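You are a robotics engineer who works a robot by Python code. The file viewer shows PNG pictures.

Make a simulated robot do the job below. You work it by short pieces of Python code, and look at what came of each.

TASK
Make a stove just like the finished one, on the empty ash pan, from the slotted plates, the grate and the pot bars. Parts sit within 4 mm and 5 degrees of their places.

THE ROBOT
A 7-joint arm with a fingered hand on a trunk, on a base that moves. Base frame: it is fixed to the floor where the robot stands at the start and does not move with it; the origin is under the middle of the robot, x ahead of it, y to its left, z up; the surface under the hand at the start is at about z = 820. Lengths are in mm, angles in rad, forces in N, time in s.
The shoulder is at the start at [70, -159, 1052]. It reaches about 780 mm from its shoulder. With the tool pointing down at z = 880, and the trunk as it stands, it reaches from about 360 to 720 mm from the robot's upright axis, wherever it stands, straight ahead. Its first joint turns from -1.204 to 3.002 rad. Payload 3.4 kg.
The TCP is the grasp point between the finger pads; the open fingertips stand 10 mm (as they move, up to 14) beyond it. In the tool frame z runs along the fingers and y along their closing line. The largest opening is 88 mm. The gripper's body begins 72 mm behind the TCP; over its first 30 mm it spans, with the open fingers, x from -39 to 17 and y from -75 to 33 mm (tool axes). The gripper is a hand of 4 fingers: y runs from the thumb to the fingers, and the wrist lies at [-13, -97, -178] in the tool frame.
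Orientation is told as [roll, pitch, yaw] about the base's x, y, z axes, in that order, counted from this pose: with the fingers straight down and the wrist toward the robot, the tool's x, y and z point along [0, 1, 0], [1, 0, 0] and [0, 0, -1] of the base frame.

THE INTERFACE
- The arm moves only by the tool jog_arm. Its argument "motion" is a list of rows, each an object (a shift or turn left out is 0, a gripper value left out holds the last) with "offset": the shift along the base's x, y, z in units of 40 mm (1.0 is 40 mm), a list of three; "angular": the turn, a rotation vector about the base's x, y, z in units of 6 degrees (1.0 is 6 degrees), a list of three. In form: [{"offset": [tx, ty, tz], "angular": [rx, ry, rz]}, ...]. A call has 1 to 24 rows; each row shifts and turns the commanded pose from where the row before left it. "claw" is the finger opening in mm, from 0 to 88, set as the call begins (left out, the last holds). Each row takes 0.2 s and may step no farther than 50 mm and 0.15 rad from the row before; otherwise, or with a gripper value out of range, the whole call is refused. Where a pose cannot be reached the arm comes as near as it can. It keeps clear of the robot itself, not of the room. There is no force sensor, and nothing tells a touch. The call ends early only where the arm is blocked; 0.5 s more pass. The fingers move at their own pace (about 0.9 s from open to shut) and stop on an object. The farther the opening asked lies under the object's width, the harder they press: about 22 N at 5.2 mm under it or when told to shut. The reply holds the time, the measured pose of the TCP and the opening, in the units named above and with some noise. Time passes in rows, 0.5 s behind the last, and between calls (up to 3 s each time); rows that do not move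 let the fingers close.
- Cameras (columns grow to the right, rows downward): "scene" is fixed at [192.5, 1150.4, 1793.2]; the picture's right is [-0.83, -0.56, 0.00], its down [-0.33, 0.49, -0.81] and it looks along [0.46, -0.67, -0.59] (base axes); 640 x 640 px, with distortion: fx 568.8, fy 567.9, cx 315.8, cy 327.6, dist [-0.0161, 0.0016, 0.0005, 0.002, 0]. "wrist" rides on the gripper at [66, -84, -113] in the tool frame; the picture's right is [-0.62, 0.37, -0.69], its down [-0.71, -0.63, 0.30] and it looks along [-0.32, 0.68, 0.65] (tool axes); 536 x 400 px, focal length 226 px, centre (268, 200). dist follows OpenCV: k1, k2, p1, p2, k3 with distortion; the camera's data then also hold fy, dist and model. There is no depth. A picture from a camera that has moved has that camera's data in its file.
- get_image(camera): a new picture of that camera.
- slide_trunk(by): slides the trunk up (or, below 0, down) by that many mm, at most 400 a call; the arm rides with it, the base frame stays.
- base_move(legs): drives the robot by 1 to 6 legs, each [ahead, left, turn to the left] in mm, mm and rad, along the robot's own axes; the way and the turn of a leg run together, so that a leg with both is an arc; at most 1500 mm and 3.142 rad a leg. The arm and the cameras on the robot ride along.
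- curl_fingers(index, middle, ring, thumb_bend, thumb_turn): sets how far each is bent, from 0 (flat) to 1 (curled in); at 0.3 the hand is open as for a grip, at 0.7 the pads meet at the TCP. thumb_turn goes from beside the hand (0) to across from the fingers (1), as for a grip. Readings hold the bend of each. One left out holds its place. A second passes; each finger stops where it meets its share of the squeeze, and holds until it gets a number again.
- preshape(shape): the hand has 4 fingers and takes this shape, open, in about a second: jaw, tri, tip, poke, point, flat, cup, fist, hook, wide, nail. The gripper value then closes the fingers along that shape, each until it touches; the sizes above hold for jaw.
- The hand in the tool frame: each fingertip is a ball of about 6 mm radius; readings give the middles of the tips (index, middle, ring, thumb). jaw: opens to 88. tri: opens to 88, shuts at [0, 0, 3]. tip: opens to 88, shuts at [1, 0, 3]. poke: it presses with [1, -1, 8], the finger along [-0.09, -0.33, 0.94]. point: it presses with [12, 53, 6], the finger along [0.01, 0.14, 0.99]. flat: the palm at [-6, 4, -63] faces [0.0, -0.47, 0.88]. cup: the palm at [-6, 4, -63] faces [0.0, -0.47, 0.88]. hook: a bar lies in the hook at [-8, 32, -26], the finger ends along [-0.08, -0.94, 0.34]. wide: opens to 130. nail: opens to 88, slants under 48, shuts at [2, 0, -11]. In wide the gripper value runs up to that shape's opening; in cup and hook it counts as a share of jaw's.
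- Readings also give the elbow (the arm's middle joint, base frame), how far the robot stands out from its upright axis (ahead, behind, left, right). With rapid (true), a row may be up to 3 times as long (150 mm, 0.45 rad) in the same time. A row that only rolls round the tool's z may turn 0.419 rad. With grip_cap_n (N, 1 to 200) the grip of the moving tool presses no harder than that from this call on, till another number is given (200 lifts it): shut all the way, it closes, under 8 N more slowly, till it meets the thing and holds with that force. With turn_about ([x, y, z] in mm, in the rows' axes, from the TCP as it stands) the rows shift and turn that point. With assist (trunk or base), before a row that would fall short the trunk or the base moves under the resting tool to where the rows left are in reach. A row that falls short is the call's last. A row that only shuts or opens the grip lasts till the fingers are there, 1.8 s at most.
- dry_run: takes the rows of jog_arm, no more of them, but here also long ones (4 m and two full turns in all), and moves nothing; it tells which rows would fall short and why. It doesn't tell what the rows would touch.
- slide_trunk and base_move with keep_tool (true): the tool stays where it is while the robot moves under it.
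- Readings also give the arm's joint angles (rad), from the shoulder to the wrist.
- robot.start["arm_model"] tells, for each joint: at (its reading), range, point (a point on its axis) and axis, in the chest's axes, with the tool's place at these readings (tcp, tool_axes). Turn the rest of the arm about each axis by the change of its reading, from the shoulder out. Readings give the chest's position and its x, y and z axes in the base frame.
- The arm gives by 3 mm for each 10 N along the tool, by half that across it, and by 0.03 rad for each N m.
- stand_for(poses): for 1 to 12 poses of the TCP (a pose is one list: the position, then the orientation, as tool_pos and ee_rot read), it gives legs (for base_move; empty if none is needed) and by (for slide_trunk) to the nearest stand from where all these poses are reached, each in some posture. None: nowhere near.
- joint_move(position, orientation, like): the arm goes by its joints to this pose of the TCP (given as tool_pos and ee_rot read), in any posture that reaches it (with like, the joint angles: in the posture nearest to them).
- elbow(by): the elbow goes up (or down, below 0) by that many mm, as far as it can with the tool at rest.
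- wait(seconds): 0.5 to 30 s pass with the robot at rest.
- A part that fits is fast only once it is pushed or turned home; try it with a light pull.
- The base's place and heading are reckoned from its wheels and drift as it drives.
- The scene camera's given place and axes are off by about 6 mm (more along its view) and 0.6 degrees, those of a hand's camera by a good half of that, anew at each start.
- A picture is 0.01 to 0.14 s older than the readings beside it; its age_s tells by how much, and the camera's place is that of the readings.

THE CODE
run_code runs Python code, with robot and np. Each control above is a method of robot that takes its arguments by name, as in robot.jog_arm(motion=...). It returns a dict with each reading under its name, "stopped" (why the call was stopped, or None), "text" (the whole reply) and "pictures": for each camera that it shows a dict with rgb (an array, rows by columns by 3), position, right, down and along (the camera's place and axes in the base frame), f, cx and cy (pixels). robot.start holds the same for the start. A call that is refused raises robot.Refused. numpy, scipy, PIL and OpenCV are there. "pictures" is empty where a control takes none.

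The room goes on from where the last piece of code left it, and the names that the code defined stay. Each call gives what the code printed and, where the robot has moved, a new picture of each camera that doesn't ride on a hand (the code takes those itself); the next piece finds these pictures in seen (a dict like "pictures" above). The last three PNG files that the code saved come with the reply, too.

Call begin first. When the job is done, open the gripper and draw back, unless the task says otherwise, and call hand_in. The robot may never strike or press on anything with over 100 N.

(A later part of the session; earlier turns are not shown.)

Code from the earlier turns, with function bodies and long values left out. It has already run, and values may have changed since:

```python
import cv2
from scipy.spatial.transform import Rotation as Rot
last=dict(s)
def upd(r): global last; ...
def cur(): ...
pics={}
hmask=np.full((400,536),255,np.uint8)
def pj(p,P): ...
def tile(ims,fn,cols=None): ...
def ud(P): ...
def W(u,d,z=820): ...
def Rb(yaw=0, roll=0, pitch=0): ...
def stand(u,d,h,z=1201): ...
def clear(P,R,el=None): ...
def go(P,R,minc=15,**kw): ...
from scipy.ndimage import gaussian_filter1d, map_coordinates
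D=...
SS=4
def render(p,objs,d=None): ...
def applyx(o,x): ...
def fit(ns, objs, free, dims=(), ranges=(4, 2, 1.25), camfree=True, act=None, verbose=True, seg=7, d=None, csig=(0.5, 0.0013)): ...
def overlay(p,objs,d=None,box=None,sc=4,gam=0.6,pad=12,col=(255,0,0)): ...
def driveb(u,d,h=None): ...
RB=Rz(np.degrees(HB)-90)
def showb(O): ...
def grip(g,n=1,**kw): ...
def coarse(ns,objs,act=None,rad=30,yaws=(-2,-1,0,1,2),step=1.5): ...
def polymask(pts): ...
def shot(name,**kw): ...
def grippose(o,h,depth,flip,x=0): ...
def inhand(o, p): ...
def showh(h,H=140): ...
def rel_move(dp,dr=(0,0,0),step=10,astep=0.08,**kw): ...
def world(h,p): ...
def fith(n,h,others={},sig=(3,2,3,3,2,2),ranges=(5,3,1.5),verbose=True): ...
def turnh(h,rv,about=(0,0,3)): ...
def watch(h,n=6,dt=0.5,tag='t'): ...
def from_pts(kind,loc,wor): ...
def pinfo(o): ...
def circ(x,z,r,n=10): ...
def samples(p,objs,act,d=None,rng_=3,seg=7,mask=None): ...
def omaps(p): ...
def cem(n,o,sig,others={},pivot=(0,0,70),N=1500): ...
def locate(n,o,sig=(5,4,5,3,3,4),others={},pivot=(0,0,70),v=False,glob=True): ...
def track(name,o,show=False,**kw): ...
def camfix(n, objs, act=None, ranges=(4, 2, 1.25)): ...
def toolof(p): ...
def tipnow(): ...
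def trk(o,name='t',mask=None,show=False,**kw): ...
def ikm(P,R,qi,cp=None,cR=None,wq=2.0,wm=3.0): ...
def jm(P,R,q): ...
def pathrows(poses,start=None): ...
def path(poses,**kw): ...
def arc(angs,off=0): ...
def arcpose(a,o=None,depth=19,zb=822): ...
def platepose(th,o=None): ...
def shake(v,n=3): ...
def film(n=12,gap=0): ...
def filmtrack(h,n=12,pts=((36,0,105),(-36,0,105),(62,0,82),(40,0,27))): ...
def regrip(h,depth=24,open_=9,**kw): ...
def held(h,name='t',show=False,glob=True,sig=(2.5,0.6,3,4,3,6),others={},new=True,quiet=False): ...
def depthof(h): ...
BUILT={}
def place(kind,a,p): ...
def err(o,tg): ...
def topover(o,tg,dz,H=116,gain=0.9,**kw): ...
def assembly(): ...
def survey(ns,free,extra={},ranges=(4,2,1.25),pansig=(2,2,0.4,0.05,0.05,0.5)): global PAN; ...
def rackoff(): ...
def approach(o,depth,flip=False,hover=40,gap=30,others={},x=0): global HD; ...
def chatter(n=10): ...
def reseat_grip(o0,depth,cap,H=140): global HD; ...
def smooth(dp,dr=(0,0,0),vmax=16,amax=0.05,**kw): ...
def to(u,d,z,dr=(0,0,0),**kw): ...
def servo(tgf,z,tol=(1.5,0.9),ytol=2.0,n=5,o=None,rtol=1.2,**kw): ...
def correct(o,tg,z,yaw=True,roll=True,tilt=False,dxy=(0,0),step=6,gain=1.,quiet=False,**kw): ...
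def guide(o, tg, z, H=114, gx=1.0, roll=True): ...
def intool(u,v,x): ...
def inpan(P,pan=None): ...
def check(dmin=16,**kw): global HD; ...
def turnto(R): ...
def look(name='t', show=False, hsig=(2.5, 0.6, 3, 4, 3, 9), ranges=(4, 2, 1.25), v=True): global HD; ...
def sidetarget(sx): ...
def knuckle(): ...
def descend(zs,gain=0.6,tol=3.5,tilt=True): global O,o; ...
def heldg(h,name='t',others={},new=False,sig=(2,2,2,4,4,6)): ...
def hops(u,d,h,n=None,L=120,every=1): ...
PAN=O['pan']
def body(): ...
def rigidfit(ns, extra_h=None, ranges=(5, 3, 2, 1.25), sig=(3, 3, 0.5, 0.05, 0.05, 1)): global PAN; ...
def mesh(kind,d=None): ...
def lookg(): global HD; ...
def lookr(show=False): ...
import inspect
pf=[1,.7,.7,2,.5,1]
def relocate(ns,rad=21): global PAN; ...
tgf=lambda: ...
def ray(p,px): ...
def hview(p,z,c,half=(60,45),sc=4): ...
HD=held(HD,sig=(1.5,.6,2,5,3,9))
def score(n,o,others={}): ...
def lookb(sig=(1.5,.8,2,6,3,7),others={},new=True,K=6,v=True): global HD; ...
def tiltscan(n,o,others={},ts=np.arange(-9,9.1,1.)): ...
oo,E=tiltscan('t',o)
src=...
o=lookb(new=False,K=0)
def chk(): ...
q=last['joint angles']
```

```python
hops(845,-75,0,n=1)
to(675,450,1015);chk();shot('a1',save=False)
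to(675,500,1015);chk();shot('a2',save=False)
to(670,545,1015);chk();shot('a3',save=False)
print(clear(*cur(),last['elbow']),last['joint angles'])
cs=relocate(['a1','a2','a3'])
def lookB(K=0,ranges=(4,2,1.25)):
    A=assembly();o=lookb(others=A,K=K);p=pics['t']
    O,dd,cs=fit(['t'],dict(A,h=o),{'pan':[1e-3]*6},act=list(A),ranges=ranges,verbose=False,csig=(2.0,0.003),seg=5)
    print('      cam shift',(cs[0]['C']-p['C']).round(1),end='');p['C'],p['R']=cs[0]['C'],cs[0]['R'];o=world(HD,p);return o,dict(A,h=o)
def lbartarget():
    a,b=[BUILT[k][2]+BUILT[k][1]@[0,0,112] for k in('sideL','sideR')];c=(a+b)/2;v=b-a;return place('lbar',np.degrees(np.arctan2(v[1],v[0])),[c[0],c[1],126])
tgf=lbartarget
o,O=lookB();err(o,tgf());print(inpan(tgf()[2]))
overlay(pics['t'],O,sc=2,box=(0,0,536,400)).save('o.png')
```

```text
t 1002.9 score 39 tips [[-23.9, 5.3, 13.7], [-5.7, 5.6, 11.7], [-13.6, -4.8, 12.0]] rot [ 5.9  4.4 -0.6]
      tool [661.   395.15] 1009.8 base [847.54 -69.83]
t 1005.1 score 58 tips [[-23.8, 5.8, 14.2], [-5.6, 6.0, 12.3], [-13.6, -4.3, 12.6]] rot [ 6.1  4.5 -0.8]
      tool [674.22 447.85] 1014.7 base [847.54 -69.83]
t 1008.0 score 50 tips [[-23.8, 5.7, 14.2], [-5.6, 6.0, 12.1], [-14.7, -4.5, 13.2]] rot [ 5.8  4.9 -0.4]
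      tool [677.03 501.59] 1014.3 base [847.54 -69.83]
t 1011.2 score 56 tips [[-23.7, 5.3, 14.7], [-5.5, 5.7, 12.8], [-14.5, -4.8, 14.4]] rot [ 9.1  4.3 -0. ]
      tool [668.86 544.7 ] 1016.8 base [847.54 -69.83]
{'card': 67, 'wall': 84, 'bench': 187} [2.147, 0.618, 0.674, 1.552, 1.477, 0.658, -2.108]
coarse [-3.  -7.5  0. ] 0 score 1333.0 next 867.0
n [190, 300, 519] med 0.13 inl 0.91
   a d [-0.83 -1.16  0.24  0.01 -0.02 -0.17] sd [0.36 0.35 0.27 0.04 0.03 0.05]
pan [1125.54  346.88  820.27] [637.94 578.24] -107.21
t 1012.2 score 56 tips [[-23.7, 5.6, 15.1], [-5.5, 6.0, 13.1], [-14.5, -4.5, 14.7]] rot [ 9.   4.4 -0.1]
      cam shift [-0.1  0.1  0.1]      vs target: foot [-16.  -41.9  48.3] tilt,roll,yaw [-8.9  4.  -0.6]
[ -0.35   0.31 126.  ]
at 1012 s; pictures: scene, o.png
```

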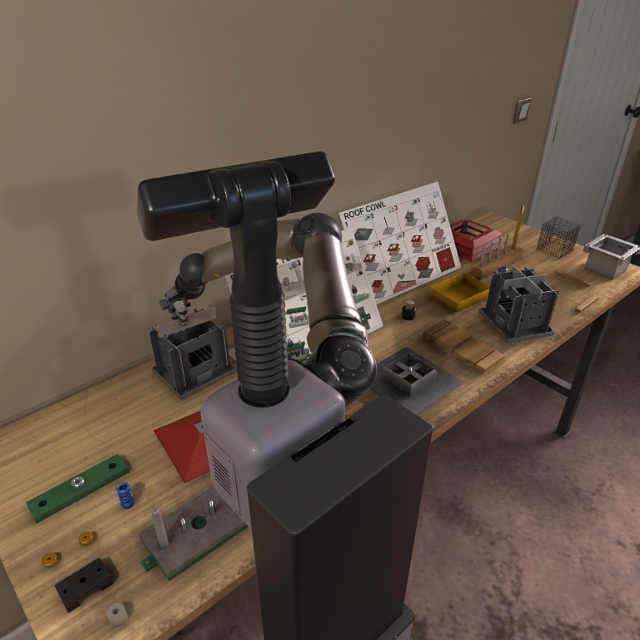

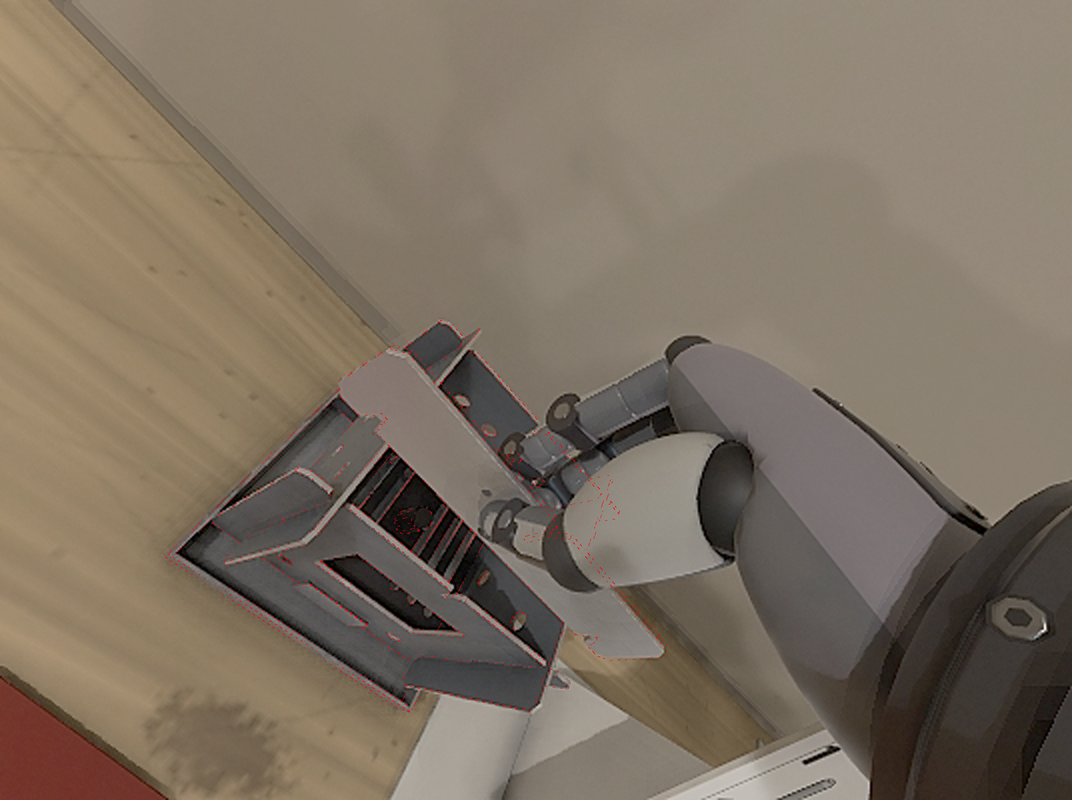

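```python
correct(o,tgf(),36,tilt=True,step=6);o,O=lookB();err(o,tgf());print(clear(*cur(),last['elbow']),last['joint angles'])
correct(o,tgf(),25,tilt=True,step=4,gain=0.8);o,O=lookB();err(o,tgf())
correct(o,tgf(),20,tilt=True,step=3,gain=0.8);o,O=lookB();err(o,tgf())
overlay(pics['t'],O,sc=4,box=(110,130,360,380)).save('o.png')
```

```text
t 1014.9 score 52 tips [[-23.3, 5.2, 13.5], [-5.1, 5.7, 11.6], [-14.1, -4.9, 12.6]] rot [5.7 4.2 0.2]
      cam shift [-0.  -0.1  0.8]      vs target: foot [-0.2  2.3 31.9] tilt,roll,yaw [ 3.  -0.2 -0.3]
{'card': 55, 'wall': 53, 'bench': 169} [2.072, 0.562, 0.632, 1.466, 1.178, 0.557, -1.89]
t 1016.1 score 56 tips [[-23.4, 5.2, 14.7], [-5.2, 5.6, 12.6], [-14.1, -4.9, 14.3]] rot [ 9.   4.5 -0.1]
      cam shift [-0.1 -0.4  0.6]      vs target: foot [-0.3 -0.3 27.3] tilt,roll,yaw [-2.5  0.4 -0. ]
t 1017.6 score 56 tips [[-23.7, 5.8, 13.7], [-5.5, 5.6, 11.6], [-13.7, -4.6, 12.2]] rot [ 5.9  5.  -2. ]
      cam shift [-0.3 -0.3  0.6]      vs target: foot [ 1.1  0.7 20.2] tilt,roll,yaw [2.2 0.2 2.4]
at 1018 s; pictures: scene, o.png
```

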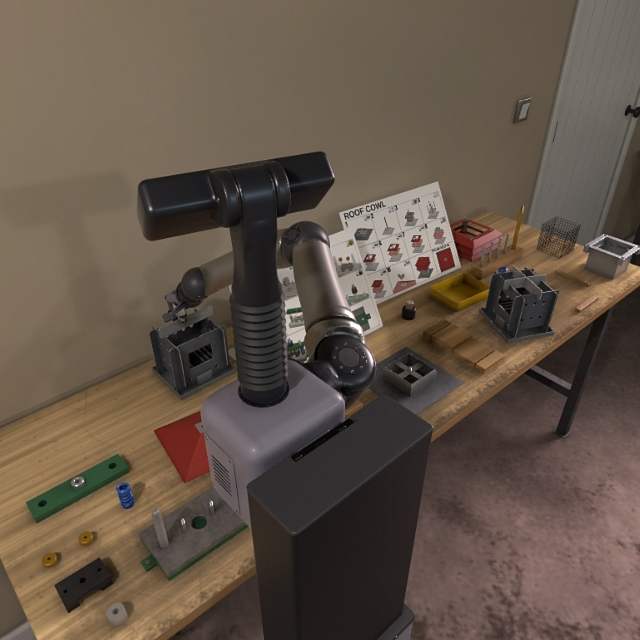

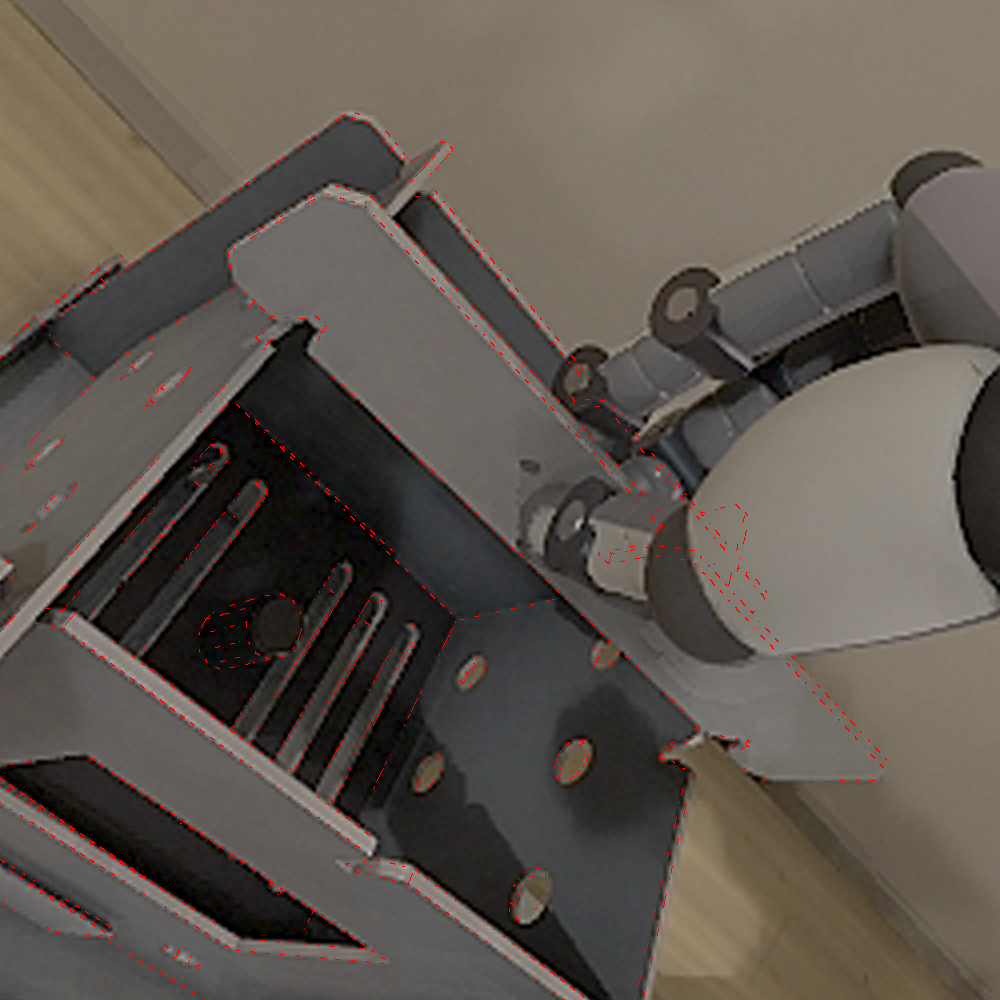

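```python
correct(o,tgf(),18.5,tilt=True,step=3,gain=0.6);o,O=lookB();t,r=err(o,tgf())
ims=[]
if abs(t[0])<2 and abs(t[1])+abs(r[2])*1.08<2.8:
    for z in(13,8,3.5):
        correct(o,tgf(),z,tilt=False,step=2.5,gain=0.5);o,O=lookB();t,r=err(o,tgf())
        if t[2]-z>2.8 or abs(r[1])>2.5: print('held up');break
overlay(pics['t'],O,sc=4,box=(110,130,360,380)).save('o.png')
```

```text
t 1018.8 score 61 tips [[-23.5, 5.7, 13.6], [-5.3, 5.6, 11.5], [-14.6, -5.1, 12.2]] rot [ 5.7  4.9 -1.6]
      cam shift [0.6 1.6 0. ]      vs target: foot [-1.1  0.5 17.7] tilt,roll,yaw [1.5 0.3 0.6]
t 1020.3 score 58 tips [[-23.6, 5.5, 13.4], [-5.4, 5.5, 11.4], [-14.6, -5.2, 12.0]] rot [ 5.8  4.8 -1.5]
      cam shift [-0.1 -0.4  0.7]      vs target: foot [ 1.  -0.4 12.7] tilt,roll,yaw [ 1.1 -0.2  0. ]
t 1021.6 score 59 tips [[-23.5, 5.7, 13.7], [-5.4, 5.7, 11.6], [-14.6, -5.0, 12.2]] rot [ 5.6  4.9 -1.5]
      cam shift [-0.2 -0.7  0.4]      vs target: foot [-0.1 -0.3  7.9] tilt,roll,yaw [ 1.2 -0.  -0. ]
t 1023.0 score 62 tips [[-23.5, 5.9, 14.0], [-5.3, 5.8, 11.8], [-14.5, -4.8, 12.4]] rot [ 5.5  5.1 -1.7]
      cam shift [ 0.2 -1.   0.1]      vs target: foot [-0.   0.3  3. ] tilt,roll,yaw [1.4 0.2 0.3]
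at 1023 s; pictures: scene, o.png
```

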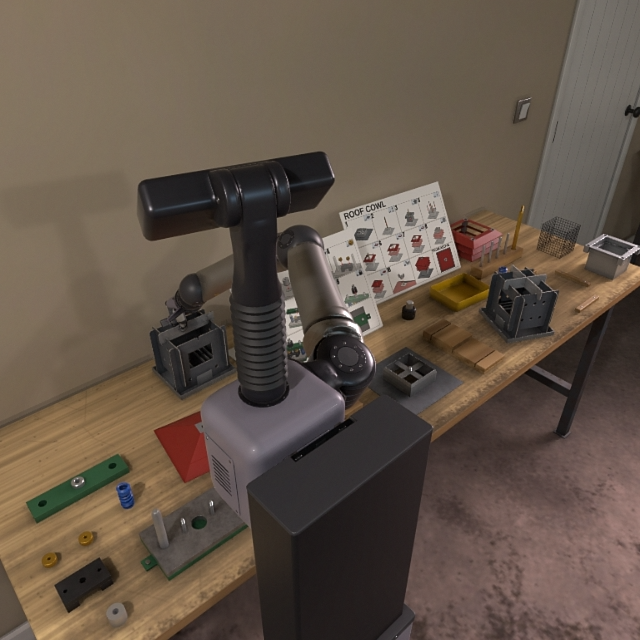

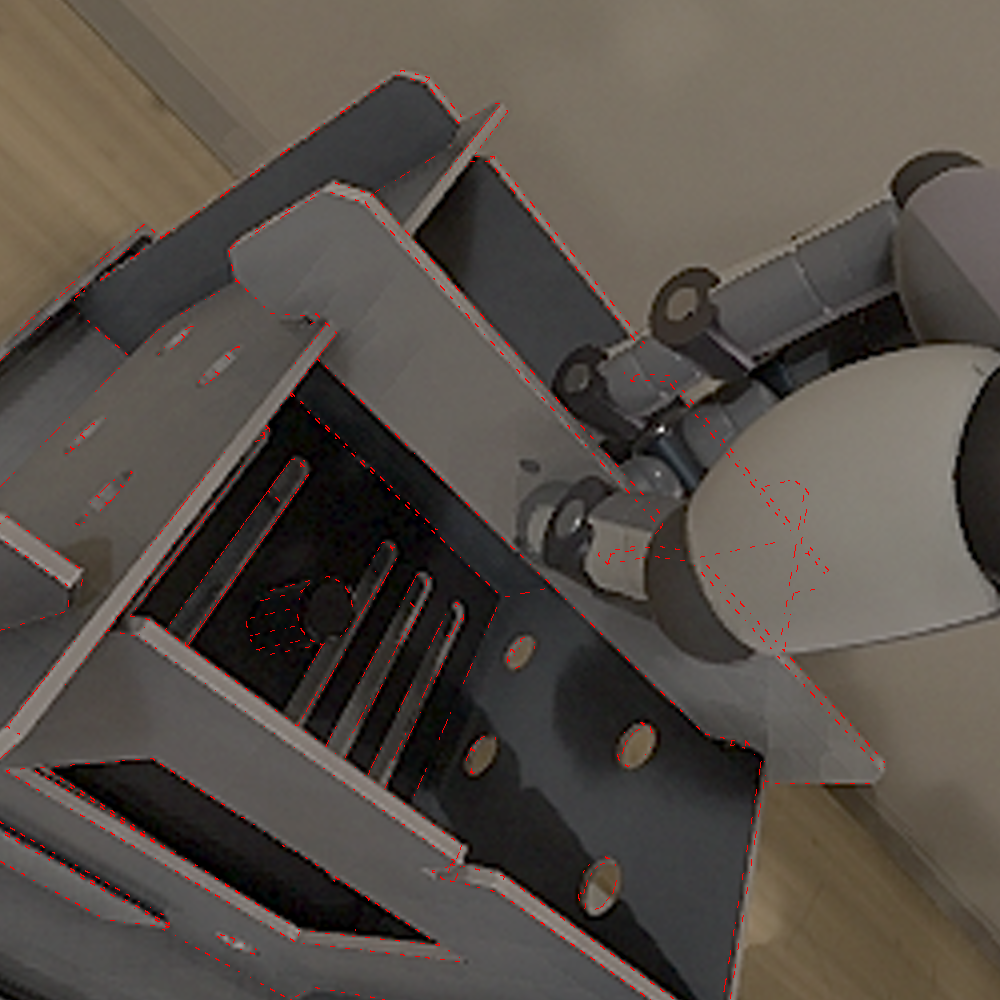

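```python
correct(o,tgf(),-1.5,tilt=False,step=2,gain=0.5);o,O=lookB();t,r=err(o,tgf())
if t[2]<1.3:
    BUILT['lbar']=('lbar',PAN[1].T@o[1],PAN[1].T@(o[2]-PAN[2]))
    grip(20,n=2);shot('g0',save=False)
    rel_move([0,0,32],step=5);shot('g1',save=False)
    grip(45,grip_cap_n=200)
    rel_move(PAN[1]@[-10,-40,10],step=12);shot('g2',save=False)
    rel_move(PAN[1]@[-50,-20,0],step=12);shot('g3',save=False)
    bf=[1,1,1,3,1,1]
    O,cs=survey(['g0','g1','g2','g3'],dict(lbar=bf,back=pf,front=pf,sideR=pf,sideL=pf))
    tile([overlay(cs[i],O,sc=3,box=(60,110,380,400)) for i in(1,3)],'o.png')
```

```text
t 1024.4 score 53 tips [[-23.6, 5.7, 13.7], [-4.4, 5.6, 12.2], [-14.6, -5.0, 12.3]] rot [ 5.9  4.9 -1.5]
      cam shift [-0.6 -0.7  0.8]      vs target: foot [ 0.2  0.7 -0.4] tilt,roll,yaw [1.  0.3 0. ]
gap 20.2 bend [0.61, 0.61, 0.95, 0.61, 1.0] tips [[7.4, 16.2, 3.2], [-7.8, 15.9, 3.8], [-21.0, -6.0, -46.5], [-0.2, -17.2, 2.2]]
gap 43.8 bend [0.5, 0.49, 0.95, 0.5, 1.0] tips [[8.0, 28.0, 3.6], [-7.5, 28.9, 2.9], [-21.0, -6.1, -45.9], [0.2, -29.2, 3.0]]
pan [1125.59  346.73  819.9 ] [637.81 578.33] -107.25
   back foot [ 0.2 49.6  1.7] top [  0.4  50.1 141.7] rpy [  0.2  -0.1 179.7]
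   front foot [ -0.6 -49.9   2.3] top [ -0.5 -49.8 142.3] rpy [-0.   0.   0.3]
   sideR foot [61.8  0.1 26. ] top [ 61.7   0.8 142. ] rpy [  0.1  -0.4 -90.1]
   grate foot [-0.6  0.5 42.2] top [-0.6  0.5 42.2] rpy [-0.1 -0.3 -1.1]
   sideL foot [-61.2   0.3  26.2] top [-62.4   0.3 142.2] rpy [  0.6  -0.  -90.3]
   lbar foot [ -0.7   0.5 126. ] top [ -0.7   0.7 158. ] rpy [-0.2 -0.  -0.1]
at 1034 s; pictures: scene, o.png
```

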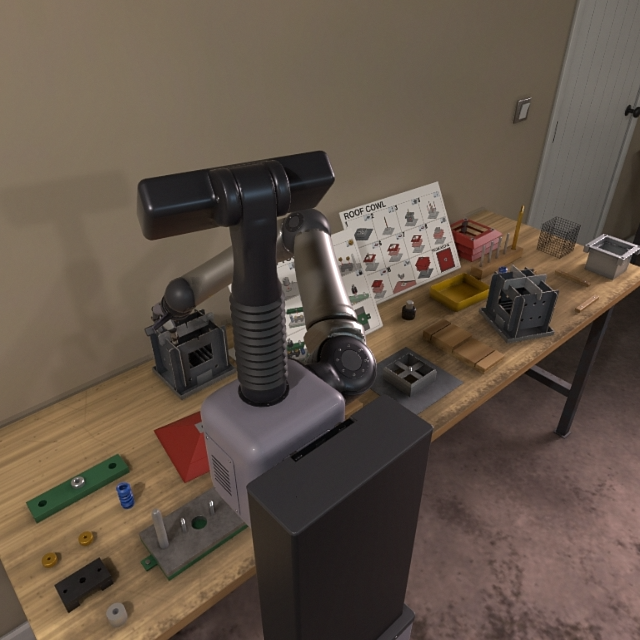

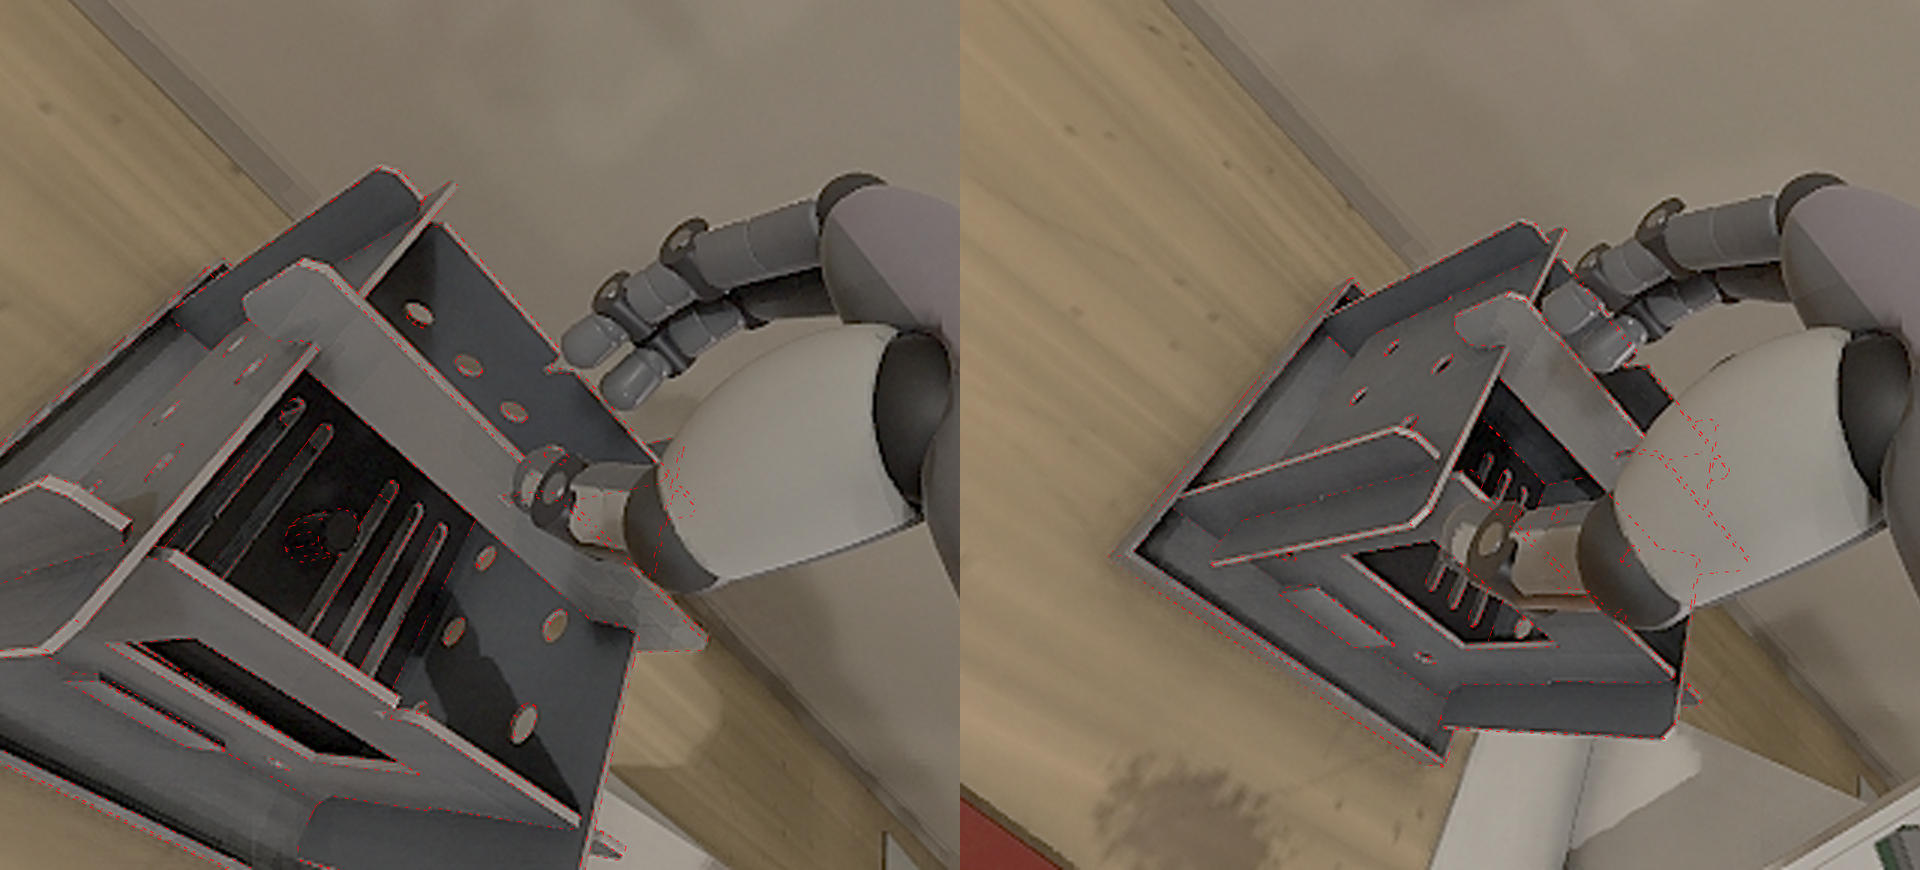

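```python
rel_move([0,0,20],step=12)
go(W(680,400,1030),Rb(0),step=25)
driveb(760,-200,0)
driveb(690,-320,0)
print(ud(cur()[0]),cur()[0][2])
grip(70)
go(W(480,140,960),Rb(0),step=20);shot('r1',save=False)
go(W(480,70,940),Rb(0),step=20);shot('r2',save=False)
go(W(480,110,915),Rb(0),step=20);shot('r3',save=False)
go(W(450,50,900),Rb(0),step=20);shot('r4',save=False)
go(W(440,85,900),Rb(0),step=20);shot('r5',save=False)
ns=['r1','r2','r3','r4','r5']
g=dict(bar=('ubar',RB@Rot.from_euler('xyz',[0,0,-1],degrees=True).as_matrix(),W(472,84,827.2)))
g=coarse(ns,g,rad=21,yaws=(-2,-1,0,1,2))
R5,dd,cs=fit(ns,g,dict(bar=[3,3,2,5,1,2]),ranges=(6,4,2,1.25));showb(R5)
R5,dd,cs=fit(ns,R5,dict(bar=[3,3,2,5,1,2]),ranges=(3,2,1.25),dims=('Uw',));showb(R5)
tile([overlay(cs[i],R5,sc=4,pad=20) for i in(1,2,3,4)],'o.png',2)
```

```text
at [ 964.4  432.2 1031.2] [ -0.06  -0.34 -15.99] err [ 1.16  3.4  -1.2 ] [0.15 0.32 0.32] gap 43.8
   clear {'card': 110, 'wall': 228, 'bench': 201} q [2.512, 0.935, 0.522, 2.224, 1.154, 0.833, -1.792]
q [2.512, 0.937, 0.52, 2.224, 1.154, 0.833, -1.792] elbow [492.1, 261.2, 1331.0] chest [410.6, 672.3, 1200.3] base [410.9, 677.2, -0.29]
tool [816.8, 380.4, 1031.4] [ -0.17  -0.23 -16.04]
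q [2.512, 0.935, 0.522, 2.224, 1.154, 0.833, -1.791] elbow [362.3, 219.7, 1330.1] chest [278.4, 632.8, 1201.1] base [277.1, 639.9, -0.27]
tool [688.2, 348.7, 1030.2] [ -0.17  -0.29 -15.18]
[521.61 156.59] 1030.2
gap 70.9 bend [0.38, 0.39, 0.95, 0.37, 0.99] tips [[7.3, 40.7, 2.9], [-7.1, 40.7, 3.7], [-21.0, -6.1, -45.9], [0.5, -41.5, 2.8]]
at [661.5 311.7 960.5] [ -0.17  -0.34 -15.7 ] err [-0.32  1.5  -0.5 ] [0.26 0.28 0.04] gap 70.9
   clear {'card': 253, 'wall': 487, 'bench': 130} q [2.41, 1.08, 0.379, 2.234, 0.846, 0.763, -1.721]
at [594.1 335.4 940.9] [  0.06   0.23 -15.7 ] err [-0.33 -3.3  -0.9 ] [-0.12 -0.21  0.04] gap 70.9
   clear {'card': 308, 'wall': 558, 'bench': 111} q [2.546, 1.351, 0.19, 2.48, 0.654, 0.942, -1.745]
at [631.4 321.1 915.4] [  0.     0.57 -15.76] err [ 0.89  0.2  -0.4 ] [-0.16 -0.55  0.09] gap 70.9
   clear {'card': 262, 'wall': 518, 'bench': 85} q [2.288, 1.147, 0.353, 2.299, 0.616, 0.796, -1.592]
at [565.4 307.6 898.6] [  0.17  -0.4  -15.64] err [1.01 1.01 1.4 ] [-0.06  0.43 -0.02] gap 70.9
   clear {'card': 314, 'wall': 579, 'bench': 68} q [2.375, 1.834, 0.293, 2.442, 0.536, 0.984, -2.162]
at [597.8 291.1 899.1] [ -0.29   0.23 -15.47] err [-0.39 -1.57  0.9 ] [ 0.21 -0.3  -0.19] gap 70.9
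   clear {'card': 280, 'wall': 543, 'bench': 69} q [2.484, 1.442, 0.138, 2.321, 0.576, 0.806, -1.861]
coarse [ 7.5 -6.   0. ] -1 score 254.0 next 230.0
n [49, 40, 41, 67, 64] med 0.12 inl 0.89
   bar d [ 0.33 -1.71  0.17 -2.07  0.21  0.11] sd [0.29 0.32 0.54 0.24 0.2  0.11]
bar [468.11  91.26] 827.4 [-2.07  0.21 -1.9 ]
n [50, 40, 40, 67, 65] med 0.11 inl 0.89
   bar d [ 0.13  0.25 -0.48  0.8  -0.04 -0.02] sd [0.35 0.4  0.73 0.28 0.21 0.11]
   {'Uw': (66.09, 0.28)}
bar [467.97  91.48] 826.9 [-1.27  0.17 -1.92]
at 1051 s; pictures: scene, o.png
```

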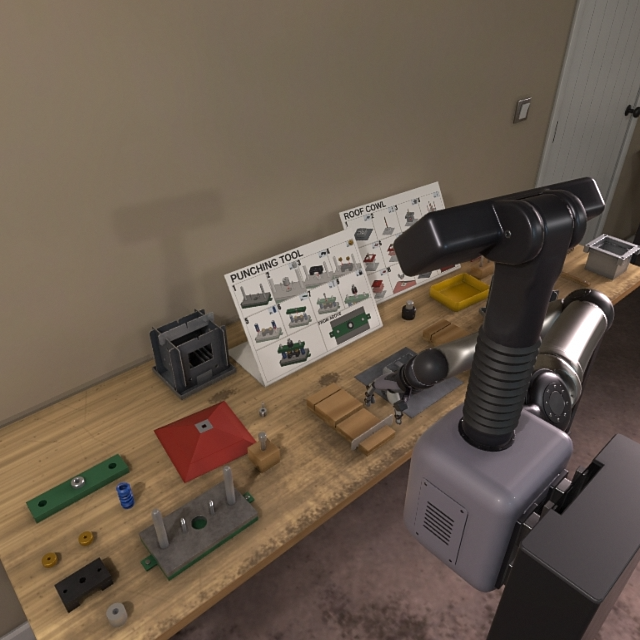

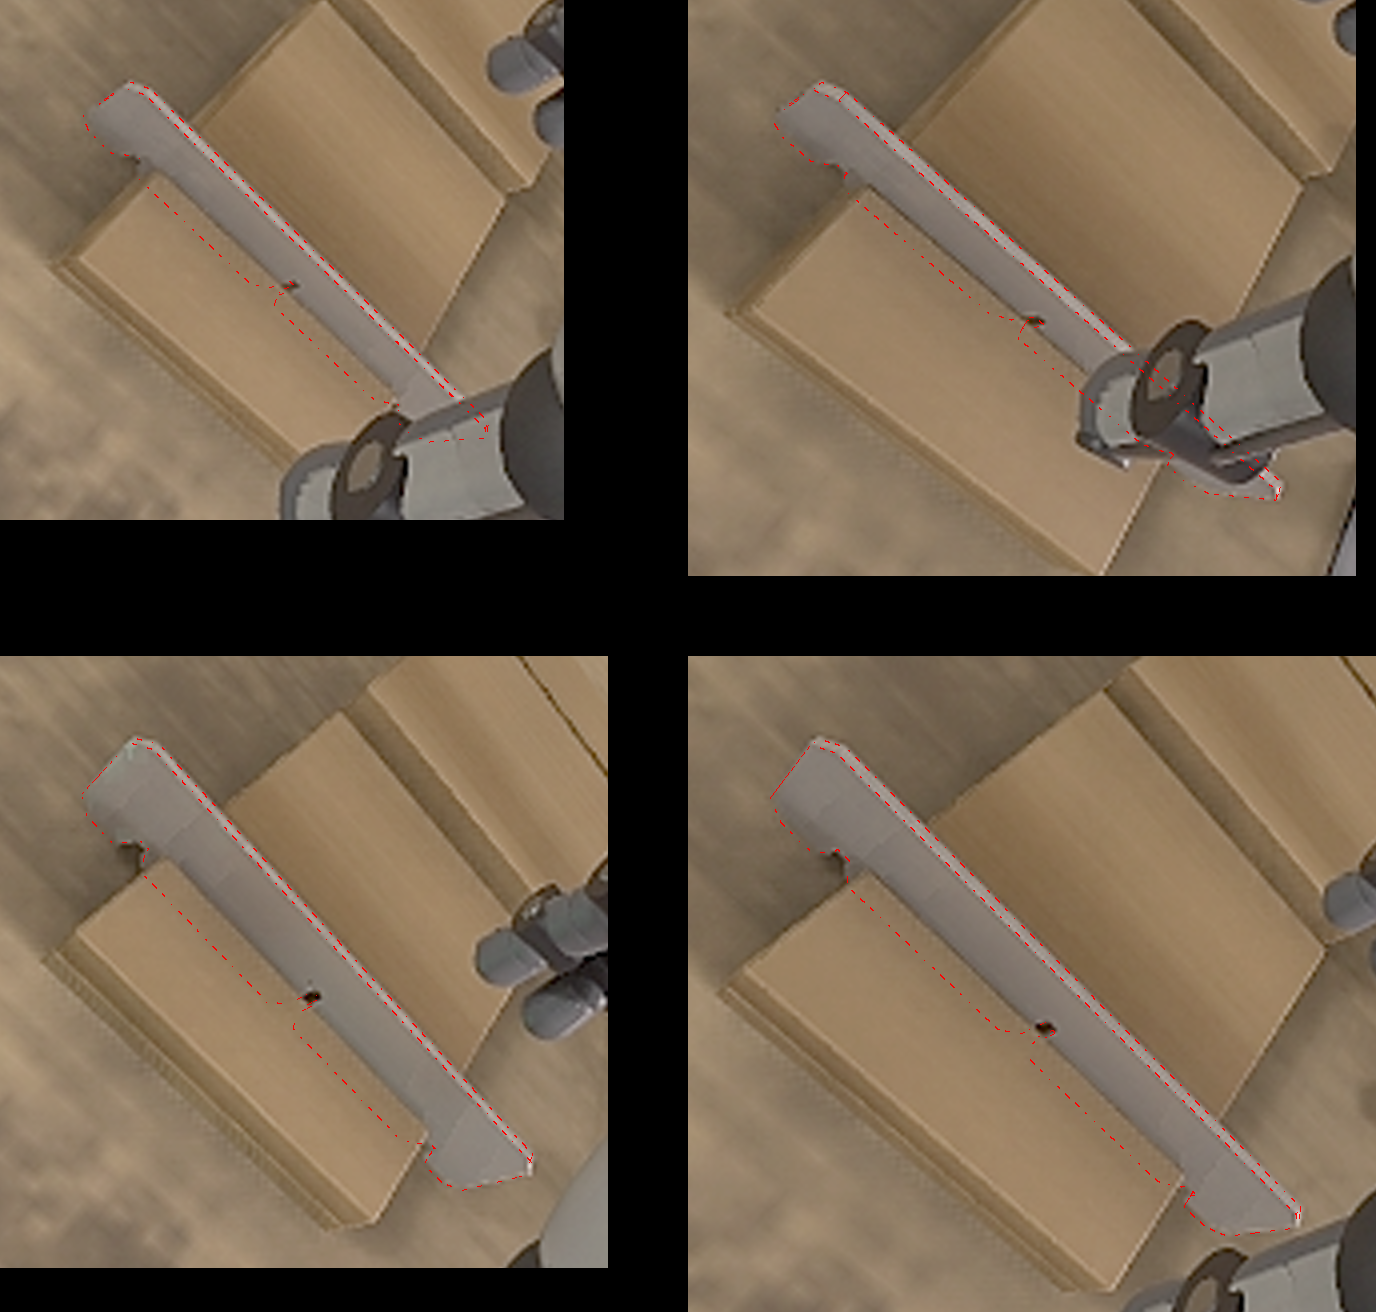

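```python
ub=R5['bar'];ub=(ub[0],RB@Rot.from_euler('xyz',[-0.5,0,-1.9],degrees=True).as_matrix(),ub[2]+[0,0,0.3])
ub2=approach(ub,10,gap=22,x=22);showb(dict(b=ub2));print(cur()[0][2])
overlay(pics['t'],dict(h=ub2),sc=3,box=(50,110,360,380)).save('o.png')
```

```text
gap 21.3 bend [0.61, 0.61, 0.95, 0.61, 1.0] tips [[7.2, 15.6, 3.2], [-7.9, 16.2, 2.6], [-21.0, -6.1, -46.6], [0.4, -15.0, 1.5]]
at [605.6 294.1 889.8] [  0.11   0.34 -17.42] err [-0.68 -0.61 -0.63] [-0.06  0.18 -0.14] gap 22.8
   clear {'card': 273, 'wall': 536, 'bench': 60} q [2.295, 1.316, 0.257, 2.281, 0.504, 0.773, -1.665]
at [604.  290.9 854.1] [  0.11   0.34 -17.42] err [ 0.62  2.68 -0.93] [-0.06  0.18 -0.14] gap 22.8
  [fit ubar: 49 of 60] grip point in tool [ 1.91 -0.26  2.77]
  [fit ubar: 56 of 66] grip point in tool [ 1.15 -0.83 -0.87]
b [469.05  89.96] 827.2 [-6.67 -1.85 -3.29]
850.1
at 1058 s; pictures: scene, o.png
```

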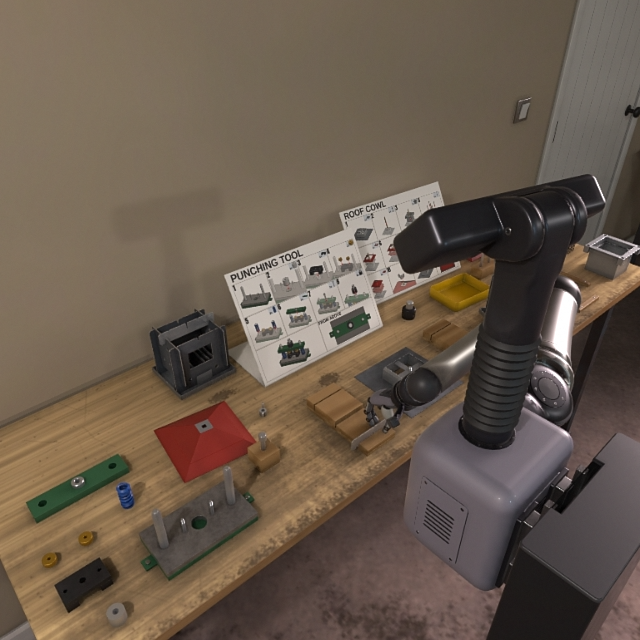

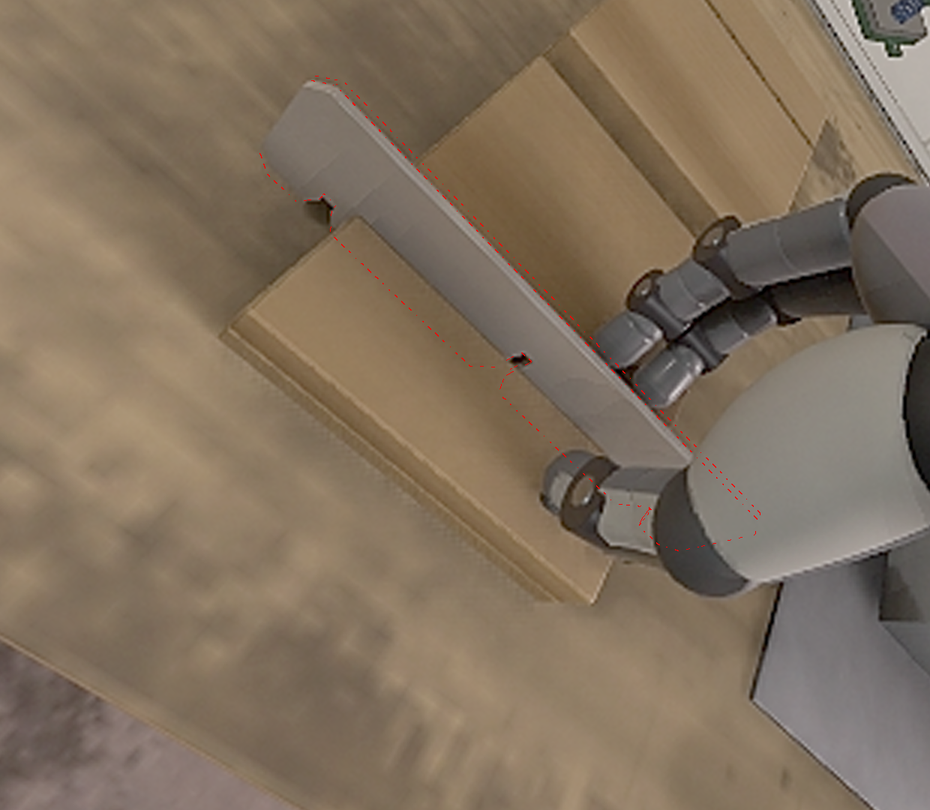

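```python
p=pics['t'];o=fit(['t'],dict(b=ub),dict(b=(2,2,.7,1,.3,.3)),ranges=(3,2,1.25),camfree=False,verbose=False,seg=4)[0]['b'];o=tiltscan('t',o)[0];showb(dict(b=o))
HD=inhand(o,p);g=HD[2]+HD[1]@[22,0,22];print('grip point in tool',g);ub2=o
a=overlay(pics['t'],dict(h=o),sc=3,box=(50,110,360,380))
if abs(g[1]+0.6)>1.2 or abs(g[0])>1.5:
    rel_move(cur()[1]@np.array([g[0],g[1]+0.6,0]),step=3);p=shot('t',save=False);o=fit(['t'],dict(b=o),dict(b=(1,1,.7,1,.3,.3)),ranges=(2,1.25),camfree=False,verbose=False,seg=4)[0]['b'];HD=inhand(o,p);print('grip point in tool',HD[2]+HD[1]@[22,0,22]);ub2=o
grip(0,grip_cap_n=11)
o=lookb(K=0);err(o,ub2)
rel_move([0,0,6],step=3);o=lookb(K=0);err(o,ub2)
upd(robot.wait(seconds=2));o=lookb(K=0);err(o,ub2)
tile([a,overlay(pics['t'],dict(h=o),sc=3,box=(50,110,360,380))],'o.png')
```

```text
b [468.95  91.86] 826.9 [ 0.15 -0.04 -1.92]
grip point in tool [ 0.47 -1.02 -0.06]
gap 2.0 bend [0.71, 0.71, 0.97, 0.69, 1.0] tips [[6.6, 4.3, 2.7], [-7.6, 4.5, 3.2], [-21.2, -6.3, -49.1], [0.6, -6.2, 1.9]]
t 1059.7 score 39 tips [[15.3, 5.3, 14.0], [29.5, 5.7, 14.7], [21.5, -5.1, 13.2]] rot [-0.1 -0.9  0.7]
      vs target: foot [0.6 0.1 0.9] tilt,roll,yaw [-0.3 -0.6 -0.5]
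t 1061.2 score 54 tips [[15.7, 2.8, 11.2], [29.9, 2.8, 12.3], [21.6, -7.7, 10.1]] rot [-2.6 -2.5 -0.7]
      vs target: foot [1.6 3.4 4.8] tilt,roll,yaw [ 2.2 -2.3  0.9]
t 1063.8 score 54 tips [[15.6, 2.8, 11.3], [29.8, 2.7, 12.3], [21.4, -7.8, 10.2]] rot [-2.9 -2.1 -0.9]
      vs target: foot [1.6 3.5 5. ] tilt,roll,yaw [ 2.5 -2.   1.1]
at 1064 s; pictures: scene, o.png
```

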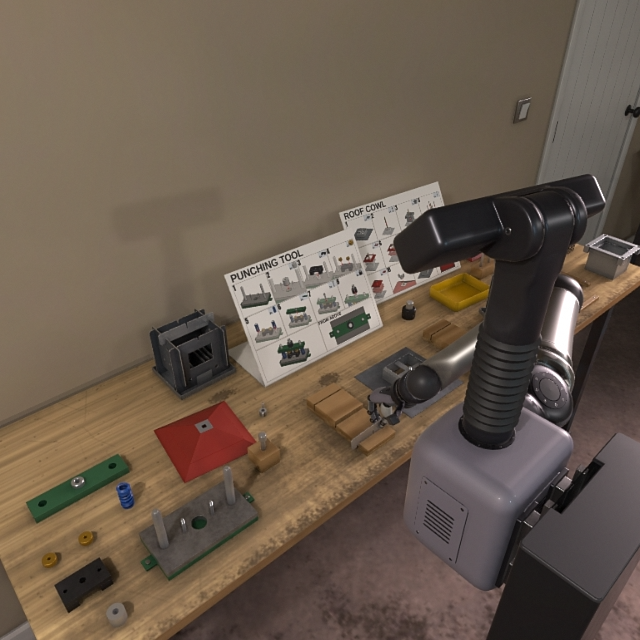

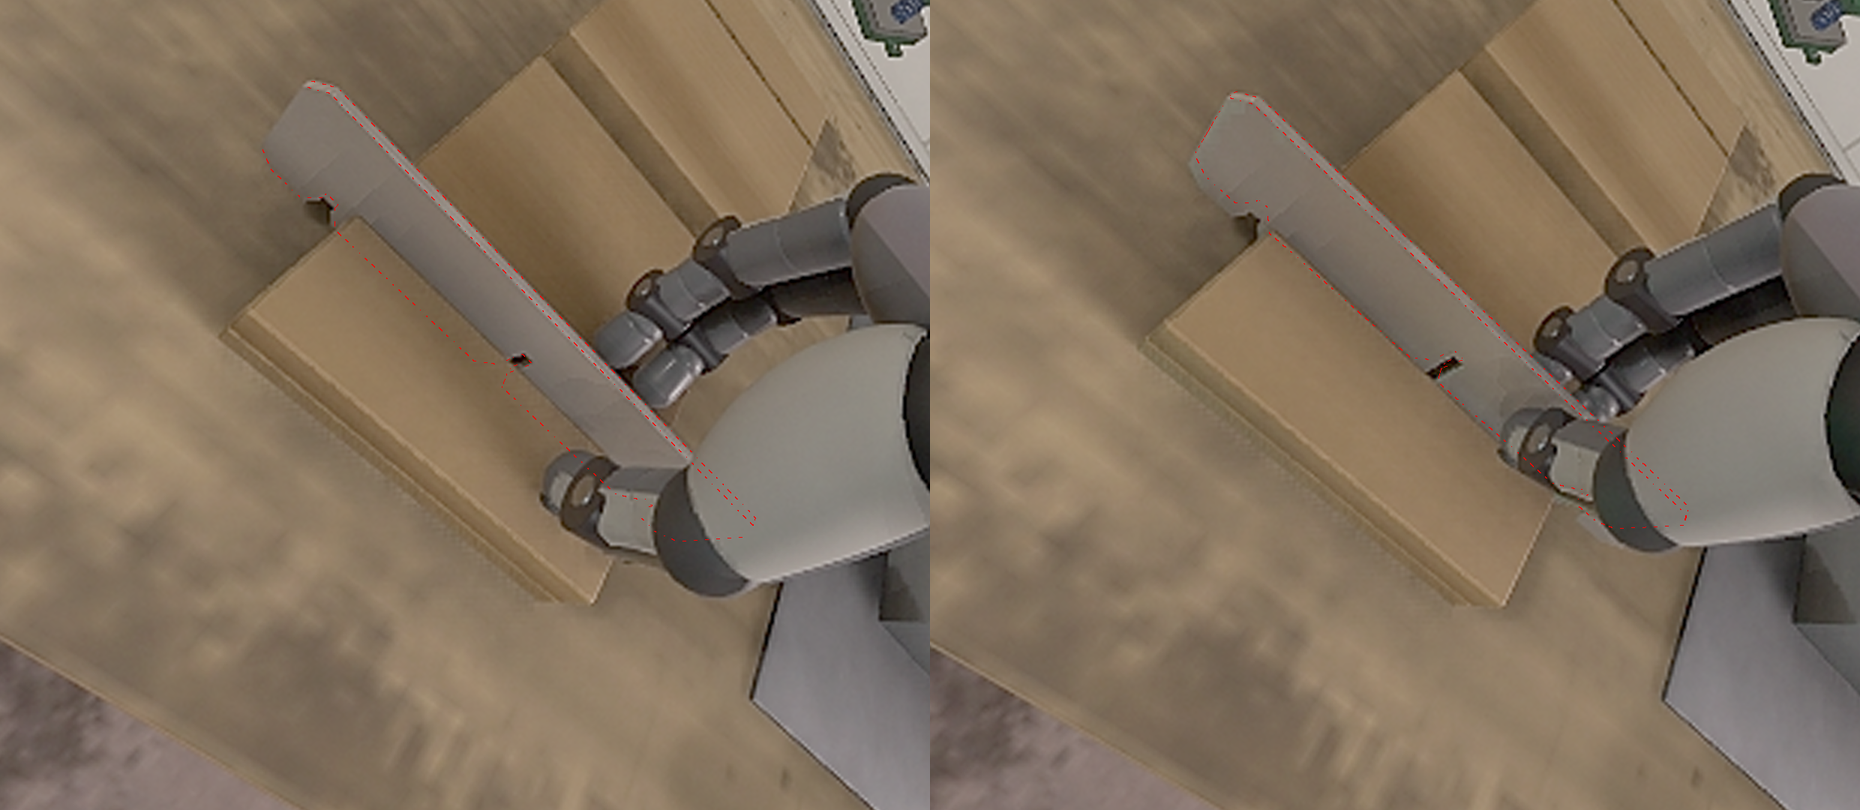

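```python
rel_move([0,0,14],step=3)
tp=np.array(last['fingertips']);g=(tp[3]+(tp[0]+tp[1])/2)/2;l=HD[1].T@(g-HD[2]);HD=(HD[0],HD[1],HD[2]+HD[1]@[0,l[1],1.5])
o=lookb();err(o,ub2)
a=overlay(pics['t'],dict(h=o),sc=4,box=(110,120,330,330))
upd(robot.wait(seconds=4));o=lookb();err(o,ub2)
tile([a,overlay(pics['t'],dict(h=o),sc=4,box=(110,120,330,330))],'o.png')
```

```text
t 1065.6 score 55 tips [[15.2, 6.6, 12.5], [29.2, 7.7, 14.3], [21.8, -3.6, 13.3]] rot [ 5.5 -5.5  3.2]
      vs target: foot [ 1.4 -2.7 21. ] tilt,roll,yaw [-6.1 -5.3 -3. ]
t 1070.1 score 55 tips [[16.3, 6.0, 12.6], [29.1, 8.0, 14.7], [21.8, -3.3, 13.8]] rot [ 6.6 -6.4  4.1]
      vs target: foot [ 1.7 -3.  21.1] tilt,roll,yaw [-7.2 -6.3 -3.8]
at 1070 s; pictures: scene, o.png
```

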